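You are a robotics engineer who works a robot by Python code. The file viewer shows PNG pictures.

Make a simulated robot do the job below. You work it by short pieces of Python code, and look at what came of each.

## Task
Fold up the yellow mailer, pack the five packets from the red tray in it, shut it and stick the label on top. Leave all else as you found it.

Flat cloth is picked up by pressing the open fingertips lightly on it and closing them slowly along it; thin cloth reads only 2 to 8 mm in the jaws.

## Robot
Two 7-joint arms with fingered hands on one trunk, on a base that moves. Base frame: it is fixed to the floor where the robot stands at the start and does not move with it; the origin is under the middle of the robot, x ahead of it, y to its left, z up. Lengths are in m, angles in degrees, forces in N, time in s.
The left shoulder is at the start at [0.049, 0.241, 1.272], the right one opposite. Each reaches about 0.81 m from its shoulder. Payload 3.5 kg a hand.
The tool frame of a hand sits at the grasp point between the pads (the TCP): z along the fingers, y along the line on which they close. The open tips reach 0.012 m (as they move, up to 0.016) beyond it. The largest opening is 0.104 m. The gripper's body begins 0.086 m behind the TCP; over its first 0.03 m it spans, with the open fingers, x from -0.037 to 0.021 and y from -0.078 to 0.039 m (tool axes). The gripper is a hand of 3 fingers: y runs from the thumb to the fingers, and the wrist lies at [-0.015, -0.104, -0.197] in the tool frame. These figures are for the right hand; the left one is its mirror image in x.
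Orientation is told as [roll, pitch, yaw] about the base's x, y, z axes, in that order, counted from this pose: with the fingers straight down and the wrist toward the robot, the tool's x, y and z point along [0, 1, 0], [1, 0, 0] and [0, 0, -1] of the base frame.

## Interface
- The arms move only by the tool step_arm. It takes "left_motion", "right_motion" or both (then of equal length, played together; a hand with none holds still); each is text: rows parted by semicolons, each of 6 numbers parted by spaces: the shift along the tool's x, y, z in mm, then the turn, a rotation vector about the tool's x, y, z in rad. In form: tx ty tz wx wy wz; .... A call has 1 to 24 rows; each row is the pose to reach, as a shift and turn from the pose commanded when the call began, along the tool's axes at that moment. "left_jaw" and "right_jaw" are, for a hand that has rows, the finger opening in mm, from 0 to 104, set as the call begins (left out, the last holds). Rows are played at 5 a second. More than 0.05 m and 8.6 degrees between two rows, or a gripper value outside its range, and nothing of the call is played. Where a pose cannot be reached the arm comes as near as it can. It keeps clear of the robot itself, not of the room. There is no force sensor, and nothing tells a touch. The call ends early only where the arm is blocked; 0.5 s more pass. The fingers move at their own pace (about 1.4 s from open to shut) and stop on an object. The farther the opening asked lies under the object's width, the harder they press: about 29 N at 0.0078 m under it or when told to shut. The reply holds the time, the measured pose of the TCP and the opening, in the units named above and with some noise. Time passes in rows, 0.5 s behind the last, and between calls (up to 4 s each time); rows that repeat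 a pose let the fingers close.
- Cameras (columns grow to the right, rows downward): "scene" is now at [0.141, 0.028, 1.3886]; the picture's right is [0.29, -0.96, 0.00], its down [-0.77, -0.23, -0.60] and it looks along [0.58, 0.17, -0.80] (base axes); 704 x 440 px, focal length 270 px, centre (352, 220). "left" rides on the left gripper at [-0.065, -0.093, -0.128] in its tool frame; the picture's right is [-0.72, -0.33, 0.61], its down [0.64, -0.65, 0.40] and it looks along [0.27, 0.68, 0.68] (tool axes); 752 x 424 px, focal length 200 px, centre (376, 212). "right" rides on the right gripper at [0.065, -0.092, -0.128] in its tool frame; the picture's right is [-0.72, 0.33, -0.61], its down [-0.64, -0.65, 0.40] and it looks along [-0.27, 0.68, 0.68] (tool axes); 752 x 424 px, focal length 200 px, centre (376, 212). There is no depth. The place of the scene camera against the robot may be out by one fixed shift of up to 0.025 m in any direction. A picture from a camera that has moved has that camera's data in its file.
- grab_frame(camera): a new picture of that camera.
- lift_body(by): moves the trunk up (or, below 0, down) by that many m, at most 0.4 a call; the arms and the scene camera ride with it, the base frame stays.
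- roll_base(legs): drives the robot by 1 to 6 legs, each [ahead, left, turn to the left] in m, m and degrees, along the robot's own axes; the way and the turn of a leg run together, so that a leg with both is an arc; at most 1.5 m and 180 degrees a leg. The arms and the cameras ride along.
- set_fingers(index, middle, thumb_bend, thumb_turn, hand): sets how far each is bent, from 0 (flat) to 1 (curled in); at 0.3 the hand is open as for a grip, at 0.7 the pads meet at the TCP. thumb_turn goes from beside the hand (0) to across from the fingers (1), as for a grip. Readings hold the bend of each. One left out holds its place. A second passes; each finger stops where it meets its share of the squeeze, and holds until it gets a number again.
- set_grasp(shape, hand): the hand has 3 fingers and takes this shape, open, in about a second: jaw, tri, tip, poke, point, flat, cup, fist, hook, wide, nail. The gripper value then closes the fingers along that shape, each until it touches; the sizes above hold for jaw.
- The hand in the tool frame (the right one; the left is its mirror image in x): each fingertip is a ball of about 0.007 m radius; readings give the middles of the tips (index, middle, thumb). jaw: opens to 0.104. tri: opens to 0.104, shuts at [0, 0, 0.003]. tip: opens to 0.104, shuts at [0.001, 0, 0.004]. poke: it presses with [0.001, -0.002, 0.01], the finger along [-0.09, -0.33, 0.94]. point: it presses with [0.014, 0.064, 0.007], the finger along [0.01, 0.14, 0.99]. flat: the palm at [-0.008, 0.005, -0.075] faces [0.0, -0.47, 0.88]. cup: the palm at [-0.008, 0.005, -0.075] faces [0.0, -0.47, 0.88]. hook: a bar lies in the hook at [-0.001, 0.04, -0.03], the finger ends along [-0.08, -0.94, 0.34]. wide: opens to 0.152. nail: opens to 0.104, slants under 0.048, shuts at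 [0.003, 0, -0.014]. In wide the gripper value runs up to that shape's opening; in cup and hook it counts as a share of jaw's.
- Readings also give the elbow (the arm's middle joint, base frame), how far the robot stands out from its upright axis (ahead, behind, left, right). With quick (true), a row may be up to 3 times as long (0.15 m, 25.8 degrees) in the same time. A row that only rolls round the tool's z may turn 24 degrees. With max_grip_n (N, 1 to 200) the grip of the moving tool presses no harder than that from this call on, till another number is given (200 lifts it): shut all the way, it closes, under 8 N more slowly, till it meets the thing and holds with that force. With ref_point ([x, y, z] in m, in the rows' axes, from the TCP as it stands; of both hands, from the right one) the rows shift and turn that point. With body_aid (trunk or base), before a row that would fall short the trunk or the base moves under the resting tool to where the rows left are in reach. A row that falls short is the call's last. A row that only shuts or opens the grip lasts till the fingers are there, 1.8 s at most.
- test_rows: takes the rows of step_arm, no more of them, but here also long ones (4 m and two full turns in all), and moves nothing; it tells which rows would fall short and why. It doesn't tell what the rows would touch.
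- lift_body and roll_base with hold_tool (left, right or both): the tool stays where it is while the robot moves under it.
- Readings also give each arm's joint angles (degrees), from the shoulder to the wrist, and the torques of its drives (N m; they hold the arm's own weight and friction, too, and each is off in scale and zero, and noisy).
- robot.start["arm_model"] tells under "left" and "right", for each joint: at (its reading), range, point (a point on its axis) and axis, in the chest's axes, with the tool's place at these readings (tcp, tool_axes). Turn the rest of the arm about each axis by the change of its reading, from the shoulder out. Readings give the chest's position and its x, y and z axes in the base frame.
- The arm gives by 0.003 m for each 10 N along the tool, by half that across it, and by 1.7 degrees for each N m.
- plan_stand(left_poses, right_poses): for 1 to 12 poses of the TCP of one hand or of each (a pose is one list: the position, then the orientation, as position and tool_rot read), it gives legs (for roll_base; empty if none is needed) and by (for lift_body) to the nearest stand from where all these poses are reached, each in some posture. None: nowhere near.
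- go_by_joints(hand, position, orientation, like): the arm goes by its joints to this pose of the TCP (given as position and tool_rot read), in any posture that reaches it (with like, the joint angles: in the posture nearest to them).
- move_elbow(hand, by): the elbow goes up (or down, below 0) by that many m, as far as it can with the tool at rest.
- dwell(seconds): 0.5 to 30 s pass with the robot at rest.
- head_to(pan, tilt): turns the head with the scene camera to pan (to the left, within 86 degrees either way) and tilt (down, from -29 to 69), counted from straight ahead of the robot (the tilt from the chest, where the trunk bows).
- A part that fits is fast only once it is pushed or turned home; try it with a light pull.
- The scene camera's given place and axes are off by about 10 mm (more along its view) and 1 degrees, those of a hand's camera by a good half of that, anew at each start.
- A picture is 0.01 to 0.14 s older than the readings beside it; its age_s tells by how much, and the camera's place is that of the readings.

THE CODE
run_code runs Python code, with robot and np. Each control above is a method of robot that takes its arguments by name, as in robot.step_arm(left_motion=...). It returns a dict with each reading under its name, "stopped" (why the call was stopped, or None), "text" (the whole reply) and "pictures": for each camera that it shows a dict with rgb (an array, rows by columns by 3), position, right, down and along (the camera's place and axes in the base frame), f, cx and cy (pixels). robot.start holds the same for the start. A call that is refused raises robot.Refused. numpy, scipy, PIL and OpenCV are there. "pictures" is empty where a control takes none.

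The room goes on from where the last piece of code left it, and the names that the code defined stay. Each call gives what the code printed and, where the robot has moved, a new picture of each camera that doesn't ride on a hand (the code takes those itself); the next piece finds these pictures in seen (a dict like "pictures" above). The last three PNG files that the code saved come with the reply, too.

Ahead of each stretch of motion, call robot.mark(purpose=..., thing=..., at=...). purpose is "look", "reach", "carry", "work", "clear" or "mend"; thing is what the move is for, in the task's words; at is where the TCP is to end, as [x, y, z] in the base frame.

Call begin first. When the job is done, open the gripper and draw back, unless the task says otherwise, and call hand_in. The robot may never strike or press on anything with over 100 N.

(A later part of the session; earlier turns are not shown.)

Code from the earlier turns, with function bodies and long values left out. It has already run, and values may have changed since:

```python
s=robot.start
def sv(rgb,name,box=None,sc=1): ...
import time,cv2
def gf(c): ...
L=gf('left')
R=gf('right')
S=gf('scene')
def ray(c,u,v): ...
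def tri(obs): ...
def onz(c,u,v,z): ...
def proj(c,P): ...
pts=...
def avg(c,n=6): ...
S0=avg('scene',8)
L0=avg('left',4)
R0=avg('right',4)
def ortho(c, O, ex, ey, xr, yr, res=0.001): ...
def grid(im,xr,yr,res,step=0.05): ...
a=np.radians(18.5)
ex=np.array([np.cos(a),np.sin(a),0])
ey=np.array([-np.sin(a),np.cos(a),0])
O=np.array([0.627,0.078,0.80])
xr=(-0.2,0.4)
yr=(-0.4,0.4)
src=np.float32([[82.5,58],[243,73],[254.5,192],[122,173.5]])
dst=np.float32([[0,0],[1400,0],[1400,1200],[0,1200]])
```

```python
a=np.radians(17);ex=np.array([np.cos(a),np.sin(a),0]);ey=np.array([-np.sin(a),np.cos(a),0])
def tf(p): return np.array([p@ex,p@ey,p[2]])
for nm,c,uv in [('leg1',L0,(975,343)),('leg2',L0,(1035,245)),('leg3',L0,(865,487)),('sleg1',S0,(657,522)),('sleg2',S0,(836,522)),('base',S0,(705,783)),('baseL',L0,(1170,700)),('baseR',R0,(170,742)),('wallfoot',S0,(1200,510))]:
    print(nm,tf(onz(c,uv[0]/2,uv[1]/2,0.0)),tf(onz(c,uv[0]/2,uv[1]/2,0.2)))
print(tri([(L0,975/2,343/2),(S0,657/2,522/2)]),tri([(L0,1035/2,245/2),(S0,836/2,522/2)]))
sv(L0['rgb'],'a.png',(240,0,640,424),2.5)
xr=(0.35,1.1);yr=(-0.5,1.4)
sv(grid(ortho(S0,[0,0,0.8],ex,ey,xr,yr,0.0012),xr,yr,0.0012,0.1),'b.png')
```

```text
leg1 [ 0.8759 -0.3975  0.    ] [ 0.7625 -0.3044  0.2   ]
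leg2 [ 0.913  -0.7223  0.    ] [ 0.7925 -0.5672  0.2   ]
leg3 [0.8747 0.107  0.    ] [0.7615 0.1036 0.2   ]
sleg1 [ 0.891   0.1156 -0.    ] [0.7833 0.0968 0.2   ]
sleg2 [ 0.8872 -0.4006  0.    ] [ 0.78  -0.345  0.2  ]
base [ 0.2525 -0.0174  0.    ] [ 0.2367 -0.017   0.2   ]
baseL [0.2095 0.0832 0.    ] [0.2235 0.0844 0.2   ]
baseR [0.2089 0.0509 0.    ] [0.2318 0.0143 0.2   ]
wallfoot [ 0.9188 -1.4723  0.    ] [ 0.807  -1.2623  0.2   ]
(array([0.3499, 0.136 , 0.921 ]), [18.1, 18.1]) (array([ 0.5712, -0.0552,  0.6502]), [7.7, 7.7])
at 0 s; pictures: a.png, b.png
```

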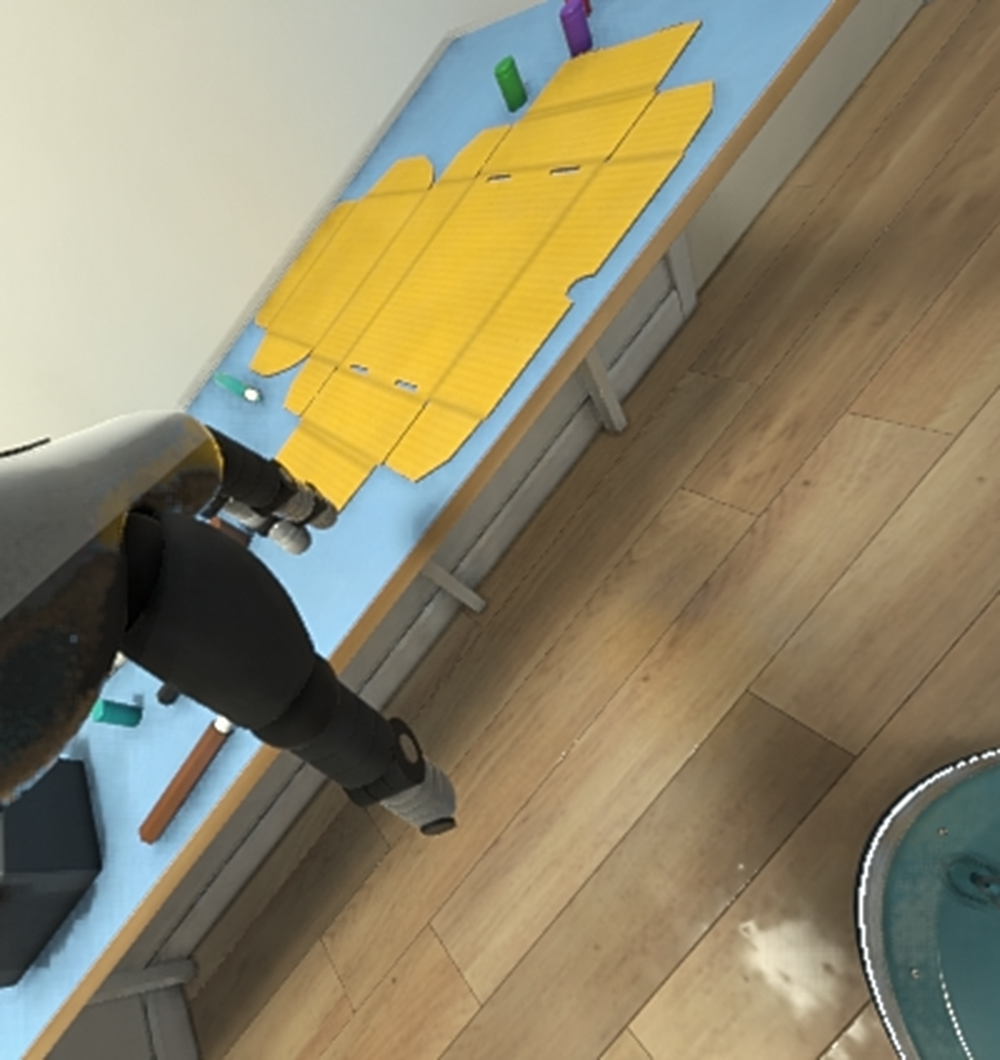

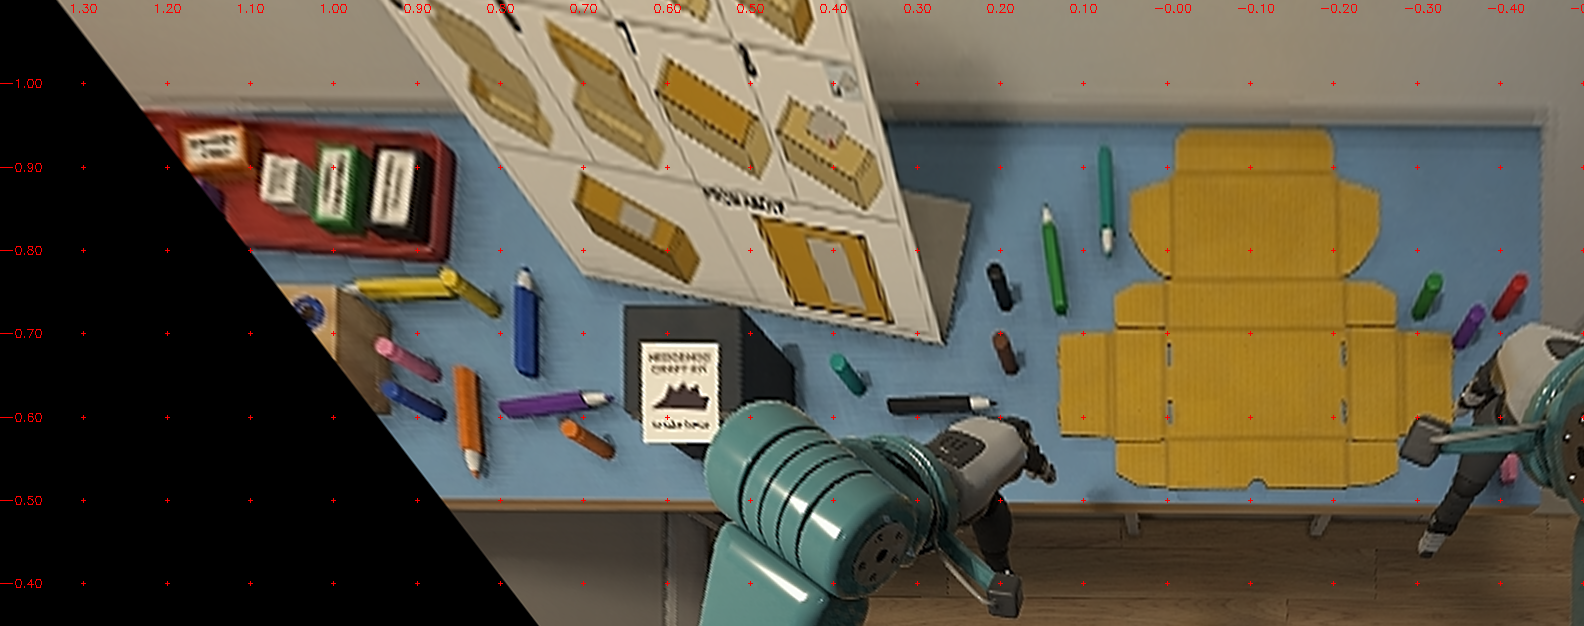

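```python
from scipy.spatial.transform import Rotation as Rot, Slerp
from scipy.optimize import least_squares
AM=robot.start['arm_model']
B0=np.array([[0,1,0],[1,0,0],[0,0,-1.]]).T
def rpy2R(r): return Rot.from_euler('xyz',r,degrees=True).as_matrix()@B0
def R2rpy(Rm): return Rot.from_matrix(Rm@B0.T).as_euler('xyz',degrees=True)
def fk(h,q,pts=False):
    m=AM[h];Rm=np.eye(3);t=np.zeros(3);out=[]
    for i in range(7):
        p=np.array(m['point'][i]);ax=np.array(m['axis'][i]);ax=ax/np.linalg.norm(ax)
        out.append(Rm@p+t)
        Ri=Rot.from_rotvec(ax*np.radians(q[i]-m['at'][i])).as_matrix()
        t=Rm@(p-Ri@p)+t;Rm=Rm@Ri
    P=Rm@np.array(m['tcp'])+t;Rt=Rm@np.array(m['tool_axes']).T
    return (P,Rt,out) if pts else (P,Rt)
CH=np.array(s['chest position']);CA=np.array(s['chest axes']).T
def ik(h,P,Rm,q0=None,ch=None,ca=None,tries=6):
    ch=CH if ch is None else ch;ca=CA if ca is None else ca
    Pc=ca.T@(np.array(P)-ch);Rc=ca.T@Rm
    rg=np.array(AM[h]['range']);best=None
    q0=np.array(AM['right']['at'] if q0 is None else q0,float)
    rs=np.random.RandomState(0)
    for k in range(tries):
        qi=np.clip(q0+(rs.randn(7)*35 if k else 0),rg[:,0]+3,rg[:,1]-3)
        def f(q):
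            p,r=fk(h,q);return np.r_[(p-Pc)*1000,Rot.from_matrix(Rc.T@r).as_rotvec()*200,(q-q0)*0.004]
        r=least_squares(f,qi,bounds=(rg[:,0]+2,rg[:,1]-2),max_nfev=60)
        e=np.linalg.norm(r.fun[:6])
        if best is None or e<best[0]-0.3: best=(e,r.x)
        if e<0.5: break
    return best
for h in('left','right'):
    p,r=fk(h,s[h+'_joint angles']);print(CH+CA@p,R2rpy(CA@r))
t0=time.time()
for P in[(0.28,-0.05,0.8),(0.35,0,0.81),(0.45,-0.15,0.81),(0.55,-0.15,0.81),(0.62,-0.15,0.81),(0.3,-0.2,0.8)]:
    for rp in[(0,0,0),(0,0,45),(0,0,90),(0,-45,0),(0,-45,45),(0,-45,90),(0,30,0),(0,30,60)]:
        e,q=ik('right',P,rpy2R(rp),tries=2);print(P,rp,round(e,1),q.round())
print(time.time()-t0)
```

```text
[0.3374 0.2337 0.9176] [ 0.0107 -0.0594  0.0098]
[ 0.4588 -0.1113  0.9783] [-0.0091  0.0345  0.0215]
(0.28, -0.05, 0.8) (0, 0, 0) 0.0 [  5.  20. -64. 118. -25. -84.  66.]
(0.28, -0.05, 0.8) (0, 0, 45) 0.0 [ 11.  33. -61. 120.   7. -59.  24.]
(0.28, -0.05, 0.8) (0, 0, 90) 0.0 [ 17.  31. -53. 110.  51. -63. -40.]
(0.28, -0.05, 0.8) (0, -45, 0) 0.0 [ 14.  20. -98.  93. -74. -93. 109.]
(0.28, -0.05, 0.8) (0, -45, 45) 0.0 [-20.  28. -36. 100.  -7.  18.  12.]
(0.28, -0.05, 0.8) (0, -45, 90) 0.0 [   5.   28.  -35.   82.  118.  -61. -112.]
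(0.28, -0.05, 0.8) (0, 30, 0) 0.0 [  14.   12.  -50.  108.   10. -100.   52.]
(0.28, -0.05, 0.8) (0, 30, 60) 0.0 [ 23.  14. -59. 105.  23. -94.   2.]
(0.35, 0, 0.81) (0, 0, 0) 0.0 [ 14.   9. -61. 105. -20. -84.  61.]
(0.35, 0, 0.81) (0, 0, 45) 0.0 [ 20.  21. -59. 108.  13. -62.  18.]
(0.35, 0, 0.81) (0, 0, 90) 0.0 [ 25.  17. -49.  95.  52. -69. -45.]
(0.35, 0, 0.81) (0, -45, 0) 0.0 [ 14.  12. -86.  86. -73. -81. 104.]
(0.35, 0, 0.81) (0, -45, 45) 0.0 [ -6.  21. -41.  95.  -9.  10.  17.]
(0.35, 0, 0.81) (0, -45, 90) 0.0 [  17.   19.  -38.   70.  115.  -61. -108.]
(0.35, 0, 0.81) (0, 30, 0) 0.0 [ 28.   3. -53.  90.  15. -98.  53.]
(0.35, 0, 0.81) (0, 30, 60) 0.0 [ 33.   3. -57.  86.  26. -92.  -2.]
(0.45, -0.15, 0.81) (0, 0, 0) 0.0 [ 17.  23. -40. 103.   0. -70.  45.]
(0.45, -0.15, 0.81) (0, 0, 45) 0.0 [ 22.  31. -38.  96.  42. -55. -12.]
(0.45, -0.15, 0.81) (0, 0, 90) 0.0 [ 43.  33. -56.  76.  84. -63. -68.]
(0.45, -0.15, 0.81) (0, -45, 0) 0.0 [ 10.  30. -61.  92. -75. -55. 110.]
(0.45, -0.15, 0.81) (0, -45, 45) 0.0 [ 11.  39. -45.  81.  -1.  25.  33.]
(0.45, -0.15, 0.81) (0, -45, 90) 3.4 [  47.   16.  -47.   11.  133.  -92. -130.]
(0.45, -0.15, 0.81) (0, 30, 0) 0.0 [ 33.  14. -35.  80.  23. -91.  30.]
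(0.45, -0.15, 0.81) (0, 30, 60) 0.0 [ 40.  17. -47.  77.  39. -86. -22.]
(0.55, -0.15, 0.81) (0, 0, 0) 0.0 [ 32.  16. -38.  79.   6. -62.  37.]
(0.55, -0.15, 0.81) (0, 0, 45) 0.0 [ 38.  21. -38.  68.  51. -53. -27.]
(0.55, -0.15, 0.81) (0, 0, 90) 0.0 [ 58.   6. -26.  22.  64. -74. -98.]
(0.55, -0.15, 0.81) (0, -45, 0) 0.0 [ 17.  18. -47.  75. -78. -39. 110.]
(0.55, -0.15, 0.81) (0, -45, 45) 0.0 [ 32.  30. -54.  55.  -3.  33.  42.]
(0.55, -0.15, 0.81) (0, -45, 90) 53.2 [  53.   14.  -43.   11.  127.  -81. -126.]
(0.55, -0.15, 0.81) (0, 30, 0) 0.0 [ 54.   1. -30.  37.  21. -76.  17.]
(0.55, -0.15, 0.81) (0, 30, 60) 0.0 [ 61.   0. -47.  26.  44. -71. -42.]
(0.62, -0.15, 0.81) (0, 0, 0) 0.0 [ 46.  10. -42.  55.  13. -52.  34.]
(0.62, -0.15, 0.81) (0, 0, 45) 0.0 [ 53.   7. -29.  32.  54. -50. -49.]
(0.62, -0.15, 0.81) (0, 0, 90) 42.1 [  66.    5.  -57.   11.   95.  -61. -102.]
(0.62, -0.15, 0.81) (0, -45, 0) 0.0 [ 27.  10. -43.  56. -87. -31. 119.]
(0.62, -0.15, 0.81) (0, -45, 45) 5.3 [ 48.  10. -41.  11. -24.  52.  47.]
(0.62, -0.15, 0.81) (0, -45, 90) 91.0 [  56.   13.  -45.   11.  128.  -72. -124.]
(0.62, -0.15, 0.81) (0, 30, 0) 34.0 [ 66.  -6. -13.  11.   7. -59.  10.]
(0.62, -0.15, 0.81) (0, 30, 60) 40.7 [ 70.  -3. -71.  11.  70. -56. -48.]
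(0.3, -0.2, 0.8) (0, 0, 0) 0.0 [ -1.  47. -50. 127. -11. -68.  67.]
(0.3, -0.2, 0.8) (0, 0, 45) 0.0 [  9.  60. -54. 121.  26. -37.  18.]
(0.3, -0.2, 0.8) (0, 0, 90) 0.0 [ 12.  51. -41. 108.  76. -58. -63.]
(0.3, -0.2, 0.8) (0, -45, 0) 0.0 [ 10.  45. -90. 102. -79. -83. 122.]
(0.3, -0.2, 0.8) (0, -45, 45) 0.0 [-20.  46. -28.  94.   1.  34.  22.]
(0.3, -0.2, 0.8) (0, -45, 90) 0.0 [ 34.  51. -82.  67. -10.  69.  38.]
(0.3, -0.2, 0.8) (0, 30, 0) 0.0 [ 11.  36. -38. 115.  27. -90.  45.]
(0.3, -0.2, 0.8) (0, 30, 60) 0.0 [ 19.  38. -48. 113.  37. -86.  -9.]
11.018917560577393
at 0 s; pictures: none, as the robot has not moved
```

```python
robot.mark(purpose='reach',thing='yellow mailer',at=[0.62,0.0,0.95])
r=robot.roll_base(legs=[[0.212,-0.078,17.3]])
print(r['text'])
r=robot.head_to(pan=0,tilt=62)
print(r['text'])
ST=r
```

```text
t: 2.0
left_position: [0.4693, 0.2801, 0.9165]
left_tool_rot: [0.1, -0.1, 17.8]
left_gripper_width: 0.1034
left_shape: jaw
left_bend: [0.3, 0.3, 0.3, 0.97]
left_fingertips: [[-0.0058, 0.0578, 0.0033], [0.0112, 0.0586, 0.0042], [0.0003, -0.0589, 0.0012]]
left_joint angles: [-10.3, 24.7, -9.6, 142.4, 7.1, -86.9, 25.1]
left_joint torques: [1.97, 2.4, 2.11, 5.34, -0.18, 0.34, 0.06]
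left_elbow: [0.1127, 0.3032, 0.9956]
right_position: [0.6894, -0.0105, 0.9784]
right_tool_rot: [-0.1, 0.2, 17.8]
right_gripper_width: 0.1038
right_shape: jaw
right_bend: [0.3, 0.3, 0.3, 0.97]
right_fingertips: [[0.0056, 0.0578, 0.003], [-0.0109, 0.0581, 0.0032], [-0.0009, -0.0586, 0.0019]]
right_joint angles: [32.3, 16.1, -37.3, 120.0, 7.1, -102.7, 41.2]
right_joint torques: [9.83, -0.35, 2.31, 4.81, -0.32, 0.57, 0.09]
right_elbow: [0.5061, -0.2715, 1.0203]
trunk travel left (down, up): [-0.368, 0.386]
robot x, y, heading: [0.2198, -0.0446, 18.0]
stands out: [0.535, 0.24, 0.426, 0.376]
chest position: [0.2469, -0.034, 1.2733]
chest axes: [[0.9492, 0.3044, -0.08], [-0.3054, 0.9522, 0.0002], [0.0763, 0.0243, 0.9968]]
head pan, tilt: [16.6, 53.1]
t: 3.2
left_position: [0.4693, 0.2802, 0.9167]
left_tool_rot: [0.1, -0.1, 17.8]
left_gripper_width: 0.1034
left_shape: jaw
left_bend: [0.3, 0.3, 0.3, 0.97]
left_fingertips: [[-0.0058, 0.0578, 0.0033], [0.0112, 0.0586, 0.0042], [0.0003, -0.0589, 0.0012]]
left_joint angles: [-10.2, 24.7, -9.6, 142.4, 7.1, -86.9, 25.1]
left_joint torques: [1.95, 2.68, 2.29, 5.3, -0.21, 0.41, 0.07]
left_elbow: [0.1128, 0.3007, 0.9974]
right_position: [0.6896, -0.0105, 0.9786]
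right_tool_rot: [-0.1, 0.1, 17.8]
right_gripper_width: 0.1038
right_shape: jaw
right_bend: [0.3, 0.3, 0.3, 0.97]
right_fingertips: [[0.0056, 0.0578, 0.003], [-0.0109, 0.0581, 0.0032], [-0.0009, -0.0586, 0.0019]]
right_joint angles: [32.3, 16.1, -37.3, 120.0, 7.1, -102.7, 41.2]
right_joint torques: [9.97, -0.79, 2.27, 4.8, -0.35, 0.57, 0.09]
right_elbow: [0.5108, -0.2751, 1.0224]
trunk travel left (down, up): [-0.368, 0.386]
robot x, y, heading: [0.2193, -0.0406, 17.9]
stands out: [0.535, 0.24, 0.427, 0.376]
chest position: [0.247, -0.0341, 1.2733]
chest axes: [[0.9491, 0.3047, -0.0796], [-0.3057, 0.9521, 0.0], [0.0758, 0.0243, 0.9968]]
head pan, tilt: [0.0, 62.1]
at 3 s; pictures: scene
```

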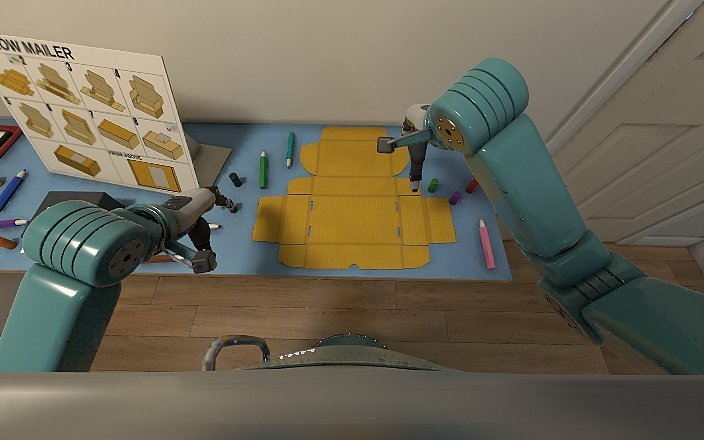

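```python
S1=avg('scene',6);L1=avg('left',4);R1=avg('right',4)
sv(L1['rgb'],'a.png',None,2);sv(R1['rgb'],'b.png',None,2);sv(S1['rgb'],'c.png',(220,100,530,300),4.5)
print({k:v for k,v in S1.items() if k!='rgb'})
```

```text
{'position': array([ 0.3436, -0.0041,  1.3744]), 'right': array([ 0.3065, -0.9519,  0.    ]), 'down': array([-0.8409, -0.2707, -0.4686]), 'along': array([ 0.446 ,  0.1436, -0.8834]), 'f': 270.3, 'cx': 352.0, 'cy': 220.0, 'age_s': 0.034}
at 3 s; pictures: a.png, b.png, c.png
```

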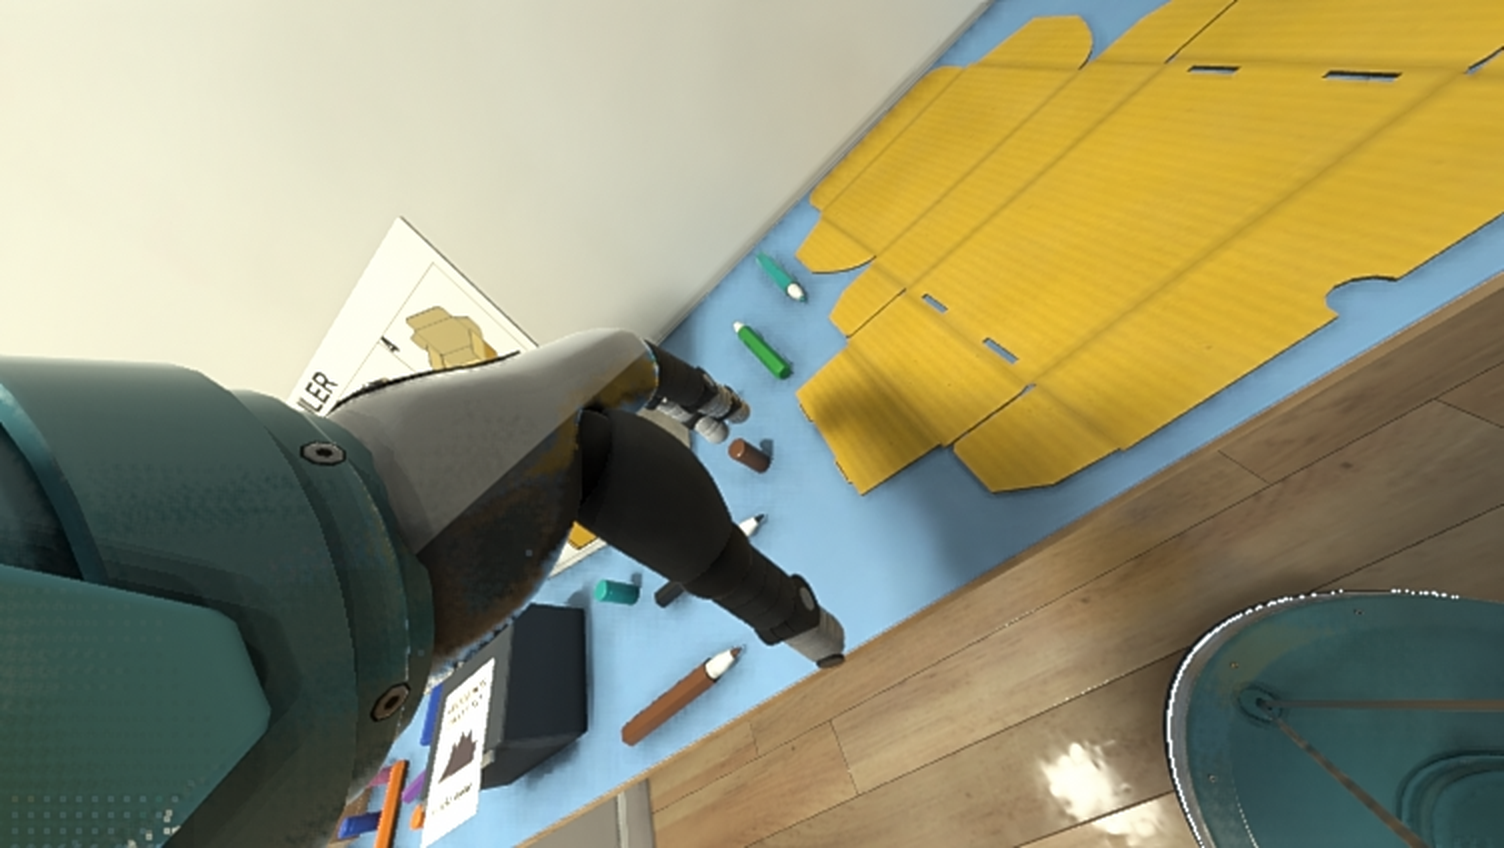

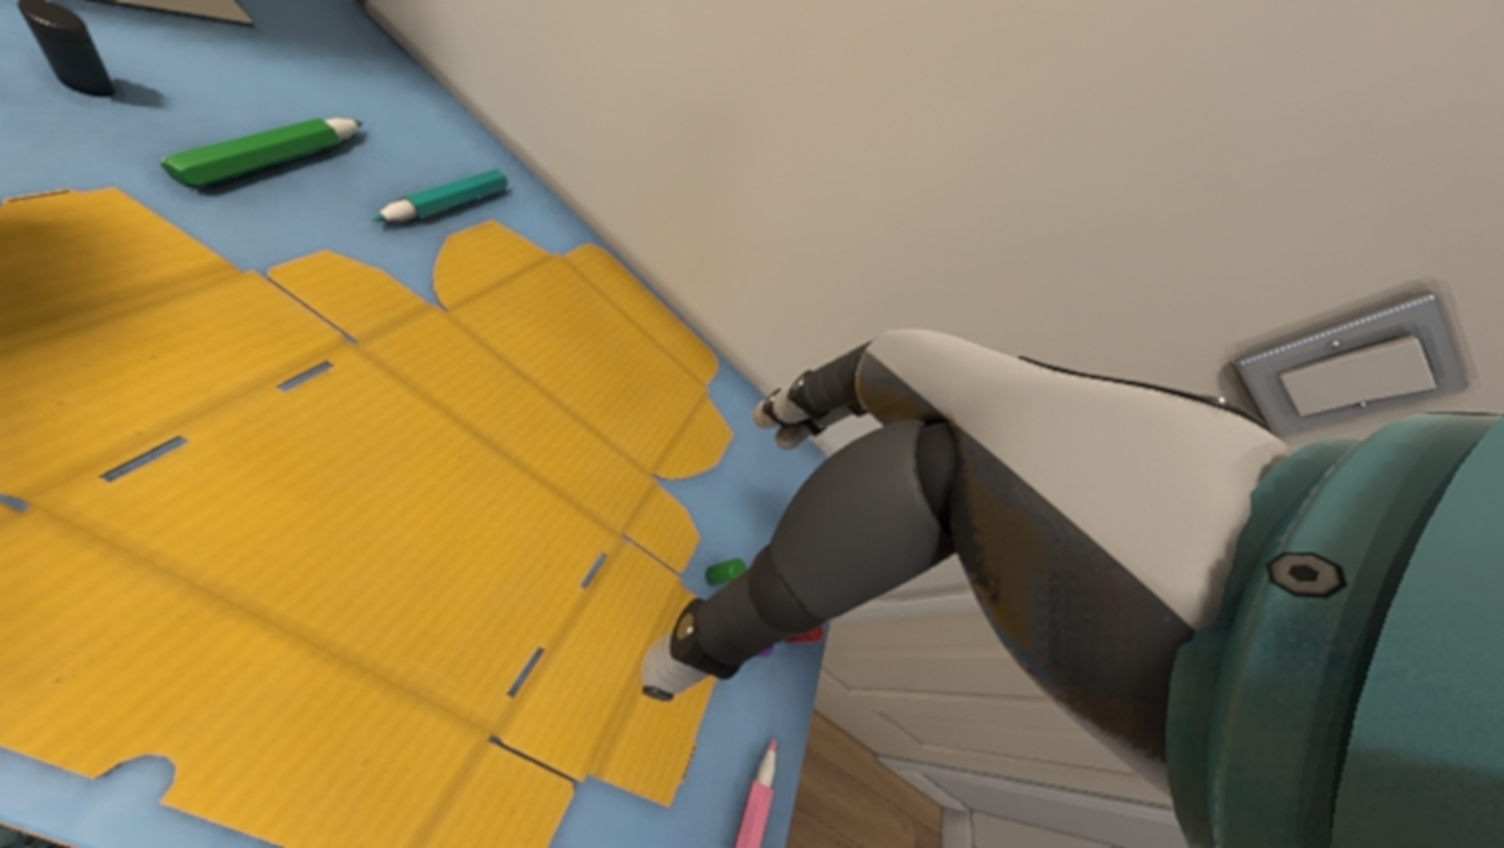

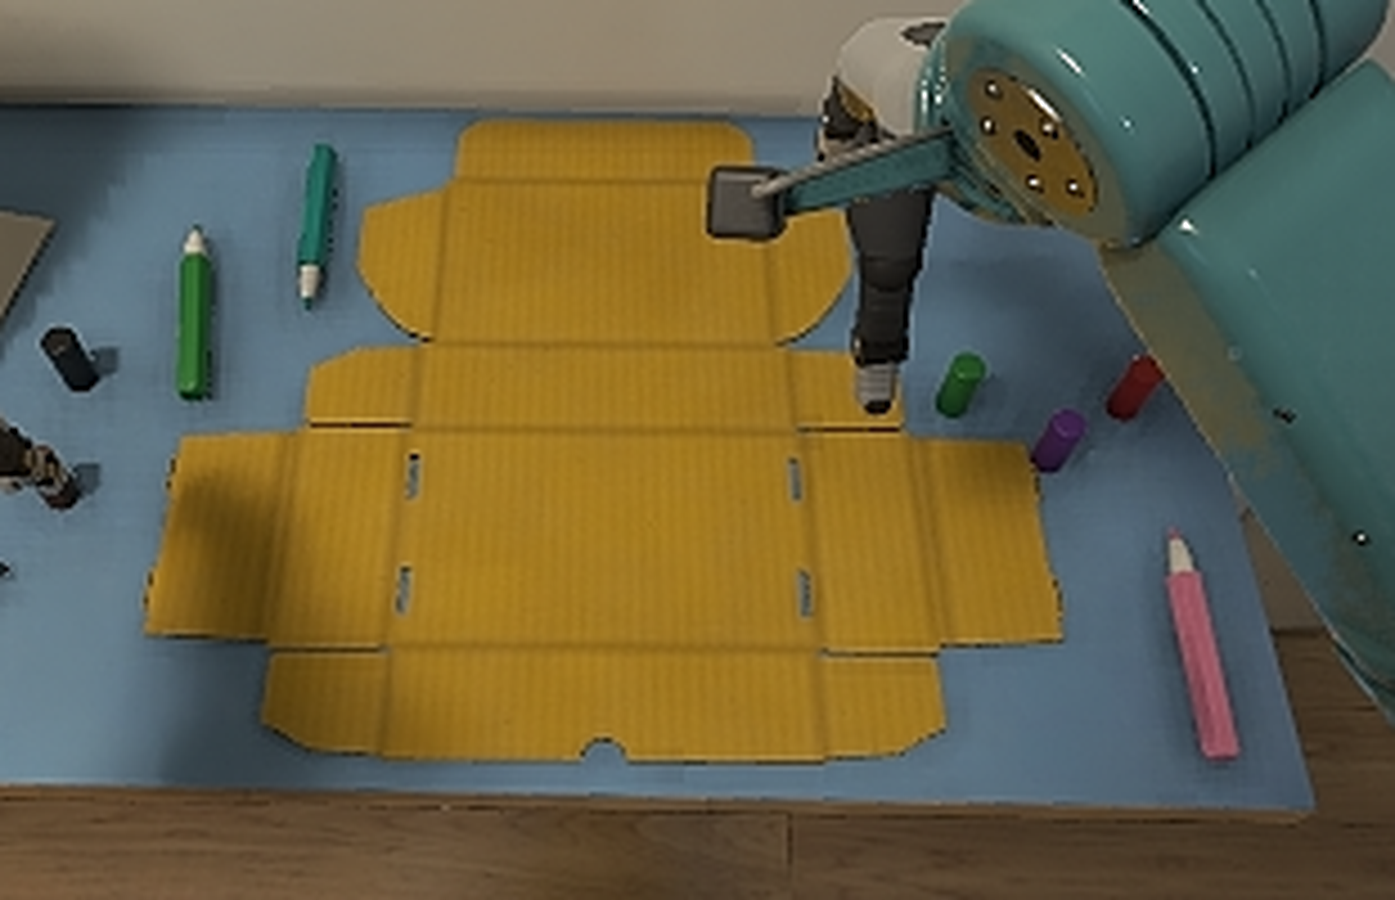

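```python
a=np.radians(17.3);ex=np.array([np.cos(a),np.sin(a),0]);ey=np.array([-np.sin(a),np.cos(a),0])
xr=(-0.16,0.32);yr=(-0.27,0.27)
for n,c in(('a',S1),('b',L1),('c',R1)):
    sv(grid(ortho(c,O,ex,ey,xr,yr,0.0004),xr,yr,0.0004),n+'.png')
```

```text
at 3 s; pictures: a.png, b.png, c.png
```

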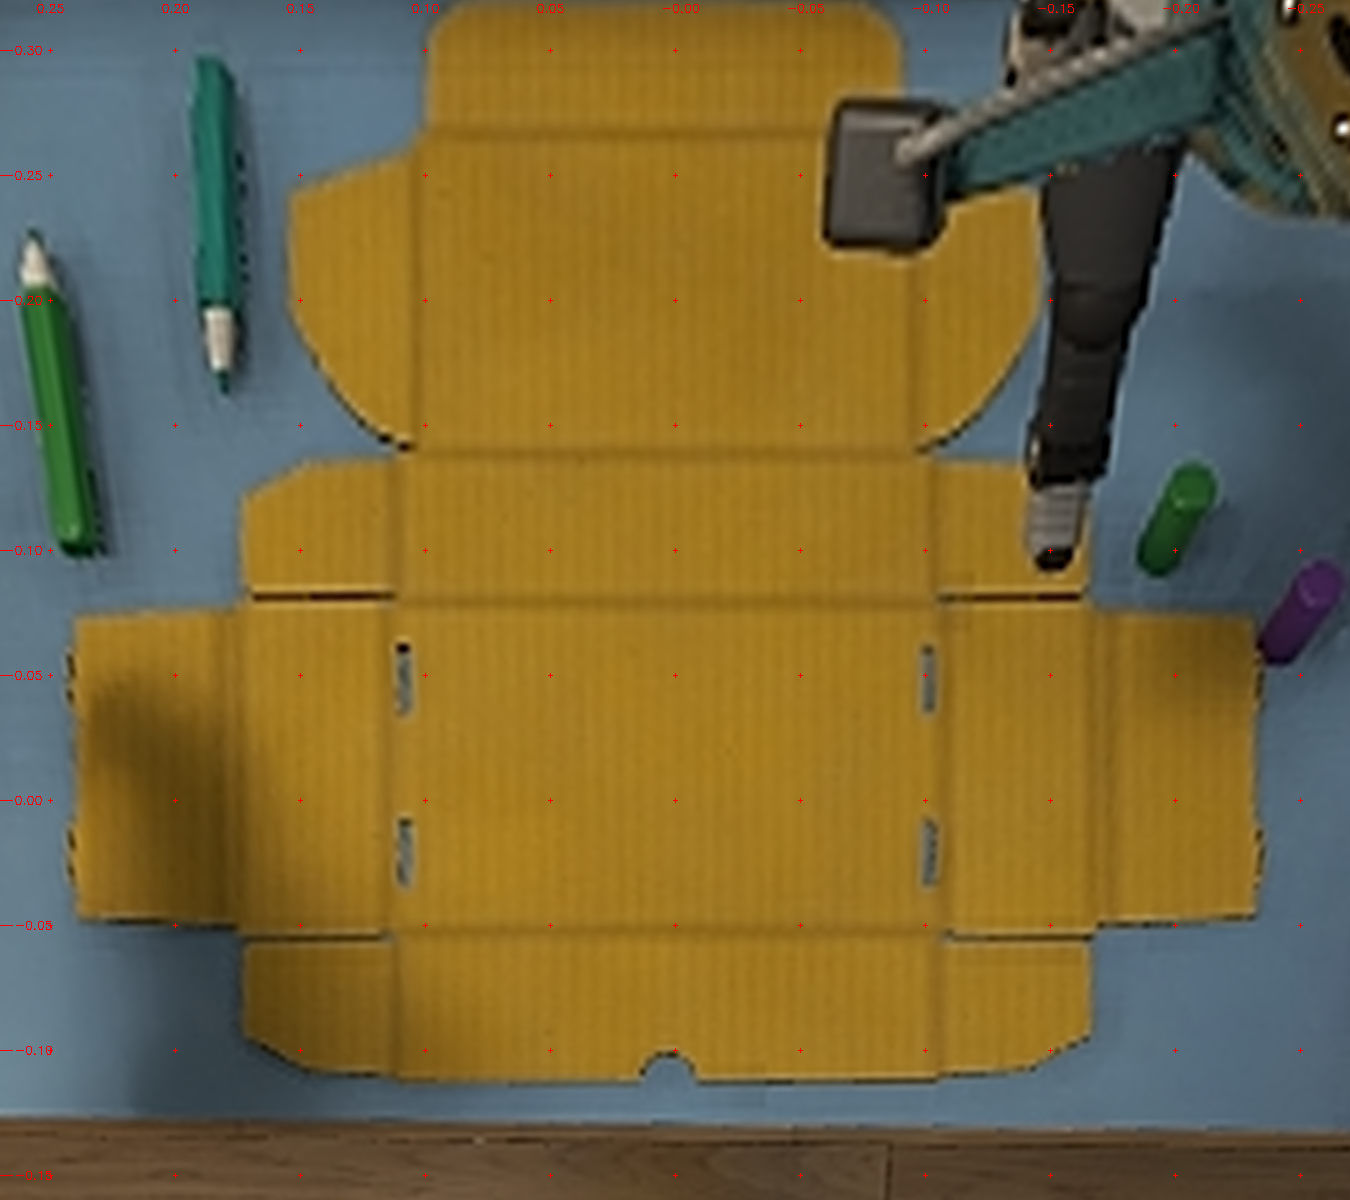

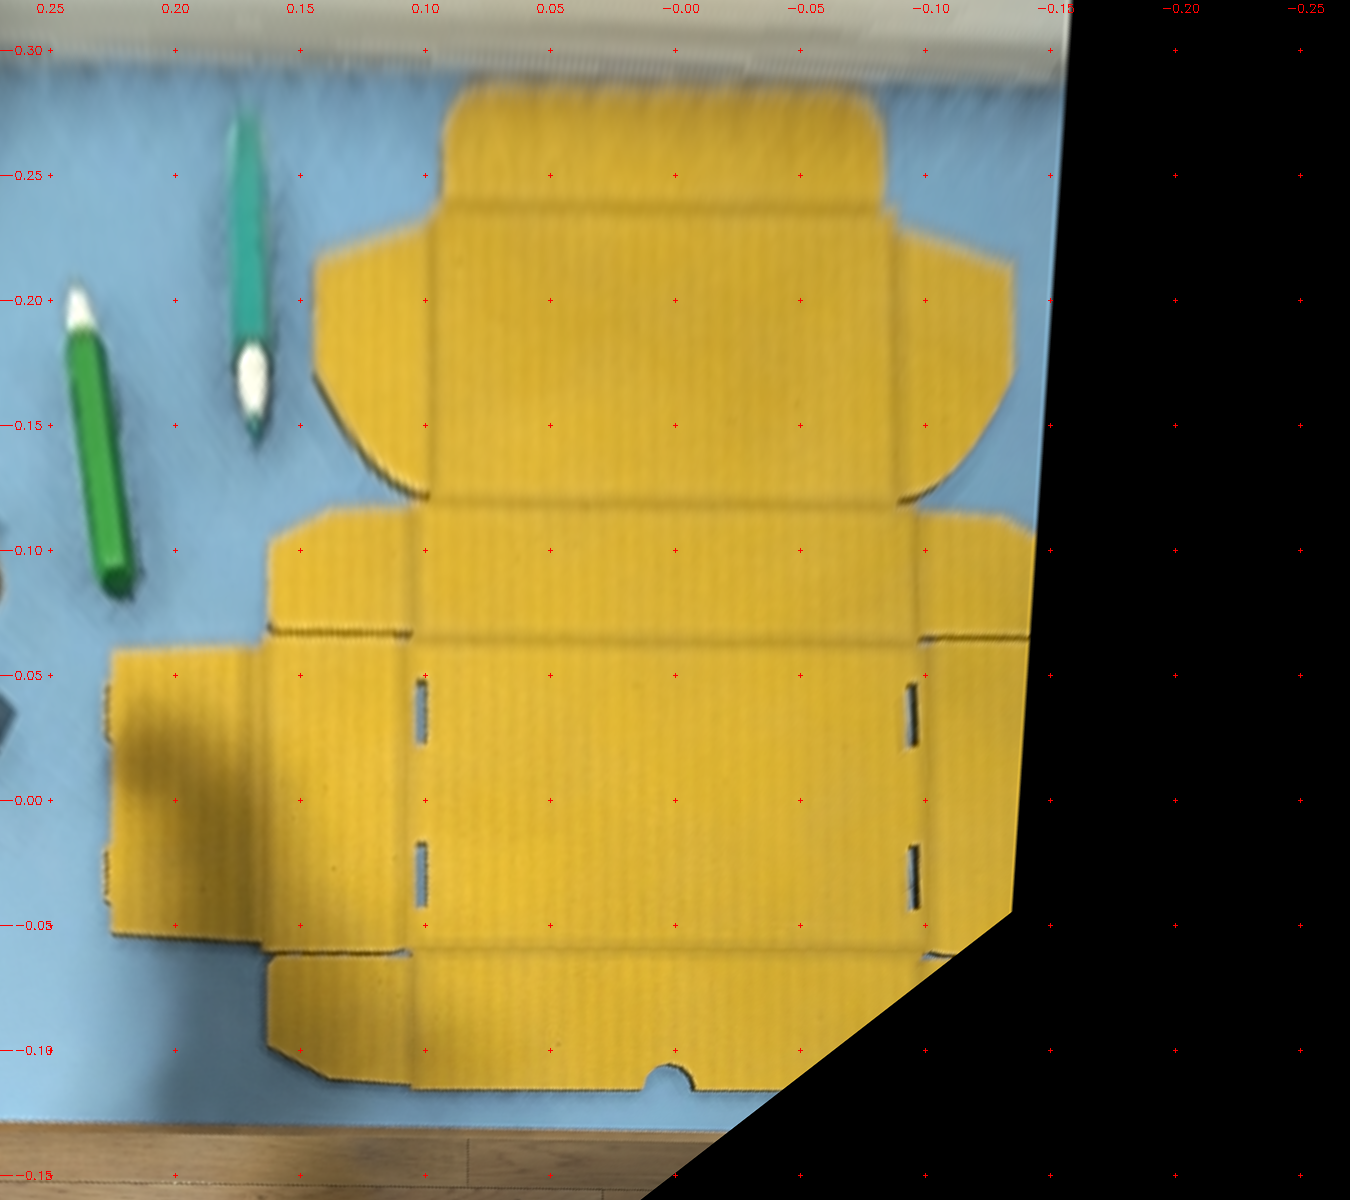

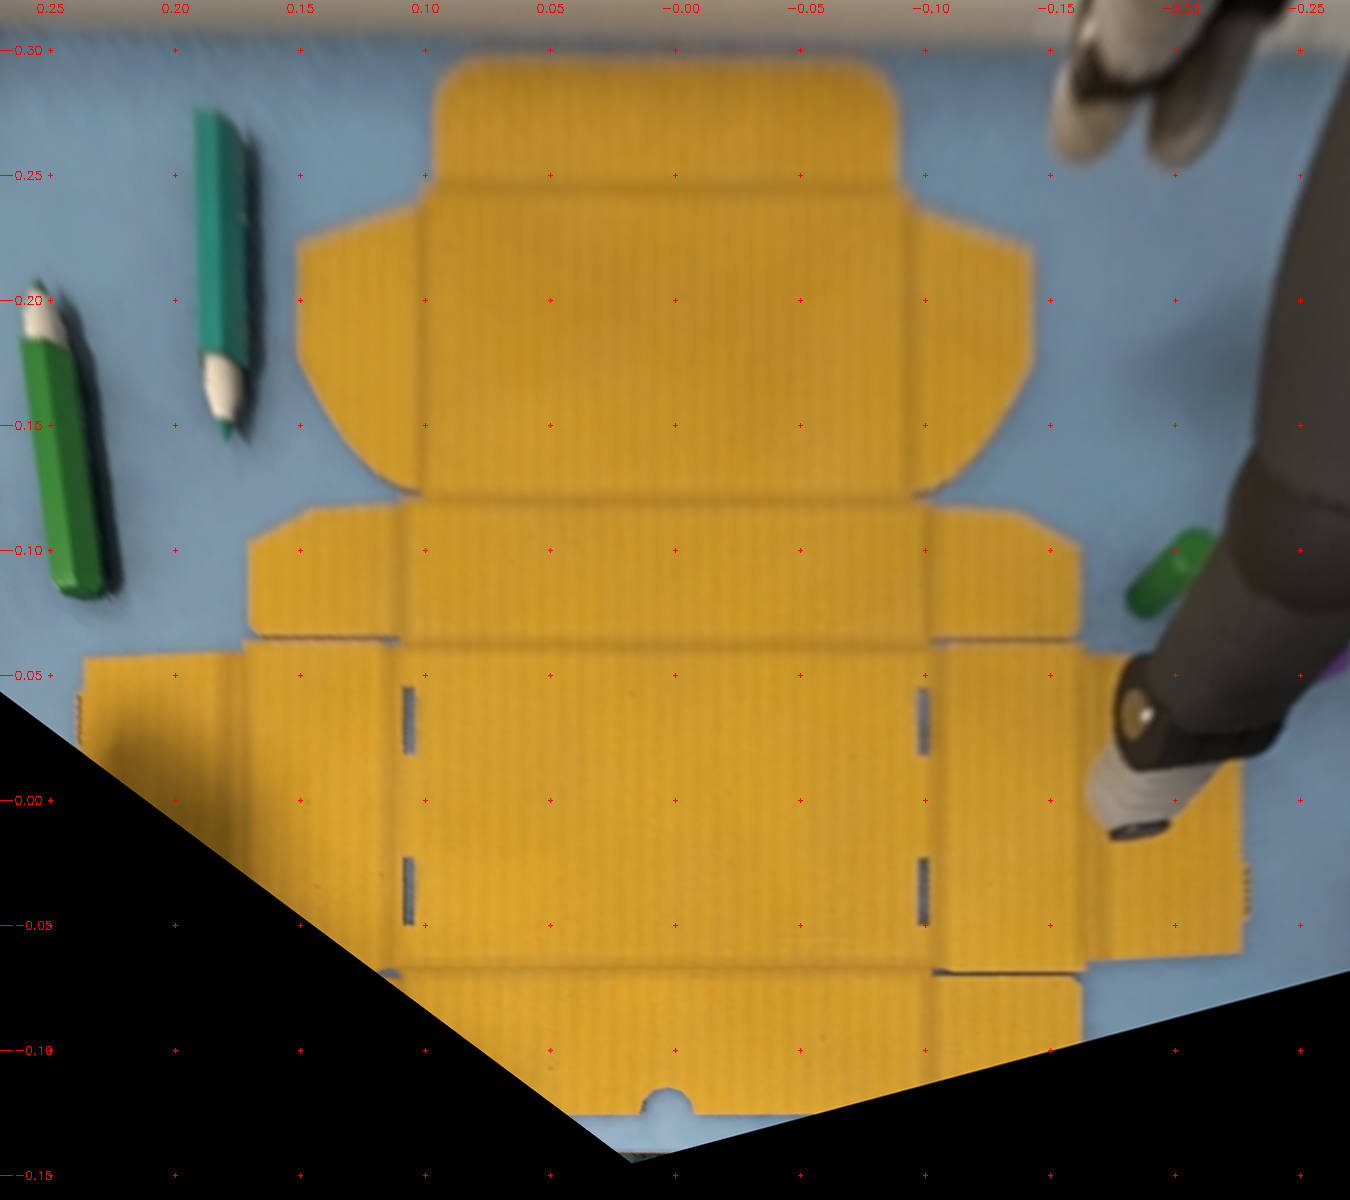

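```python
def tips(st,h):
    Rm=rpy2R(st[h+'_tool_rot']);return np.array(st[h+'_position'])+np.array(st[h+'_fingertips'])@Rm.T
def zoom(c,box,sc,pts=None,rad=None,lines=None):
    im=np.asarray(c['rgb']).astype('float32')[box[1]:box[3],box[0]:box[2]]
    im=np.ascontiguousarray(cv2.resize(im,None,fx=sc,fy=sc,interpolation=cv2.INTER_CUBIC).clip(0,255).astype('uint8'))
    if pts is not None:
        for P in pts:
            uv=(proj(c,P)-np.array(box[:2]))*sc
            z=(np.array(P)-c['position'])@c['along']
            if z<=0: continue
            cv2.drawMarker(im,tuple(int(round(x)) for x in uv),(255,0,0),0,7)
            if rad:
                d=(np.array(P)-c['position']);d/=np.linalg.norm(d);e1=np.cross(d,[0.1,0.2,1]);e1/=np.linalg.norm(e1);e2=np.cross(d,e1)
                th=np.linspace(0,2*np.pi,30)[:,None]
                cv2.polylines(im,[np.round((proj(c,np.array(P)+rad*(np.cos(th)*e1+np.sin(th)*e2))-np.array(box[:2]))*sc).astype('int32')],True,(0,255,0),1)
    if lines is not None:
        for Ln in lines:
            Ln=np.array(Ln)
            if ((Ln-c['position'])@c['along']).min()<0.01: continue
            cv2.polylines(im,[np.round((proj(c,Ln)-np.array(box[:2]))*sc).astype('int32')],False,(255,0,255),1,cv2.LINE_AA)
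    return im
sv(np.hstack([zoom(L1,(300,160,450,350),5,tips(ST,'left'),0.007),zoom(R1,(300,170,450,360),5,tips(ST,'right'),0.007)]),'a.png')
sv(np.vstack([np.hstack([zoom(S0,(240,200,310,310),8,tips(s,'left'),0.007),zoom(S0,(450,180,520,290),8,tips(s,'right'),0.007)])]),'b.png')
a0=np.radians(18.5);ex0=np.array([np.cos(a0),np.sin(a0),0]);ey0=np.array([-np.sin(a0),np.cos(a0),0])
sv(grid(ortho(L0,O,ex0,ey0,(-0.2,0.4),(-0.4,0.4),0.0006),(-0.2,0.4),(-0.4,0.4),0.0006),'c.png')
```

```text
at 3 s; pictures: a.png, b.png, c.png
```

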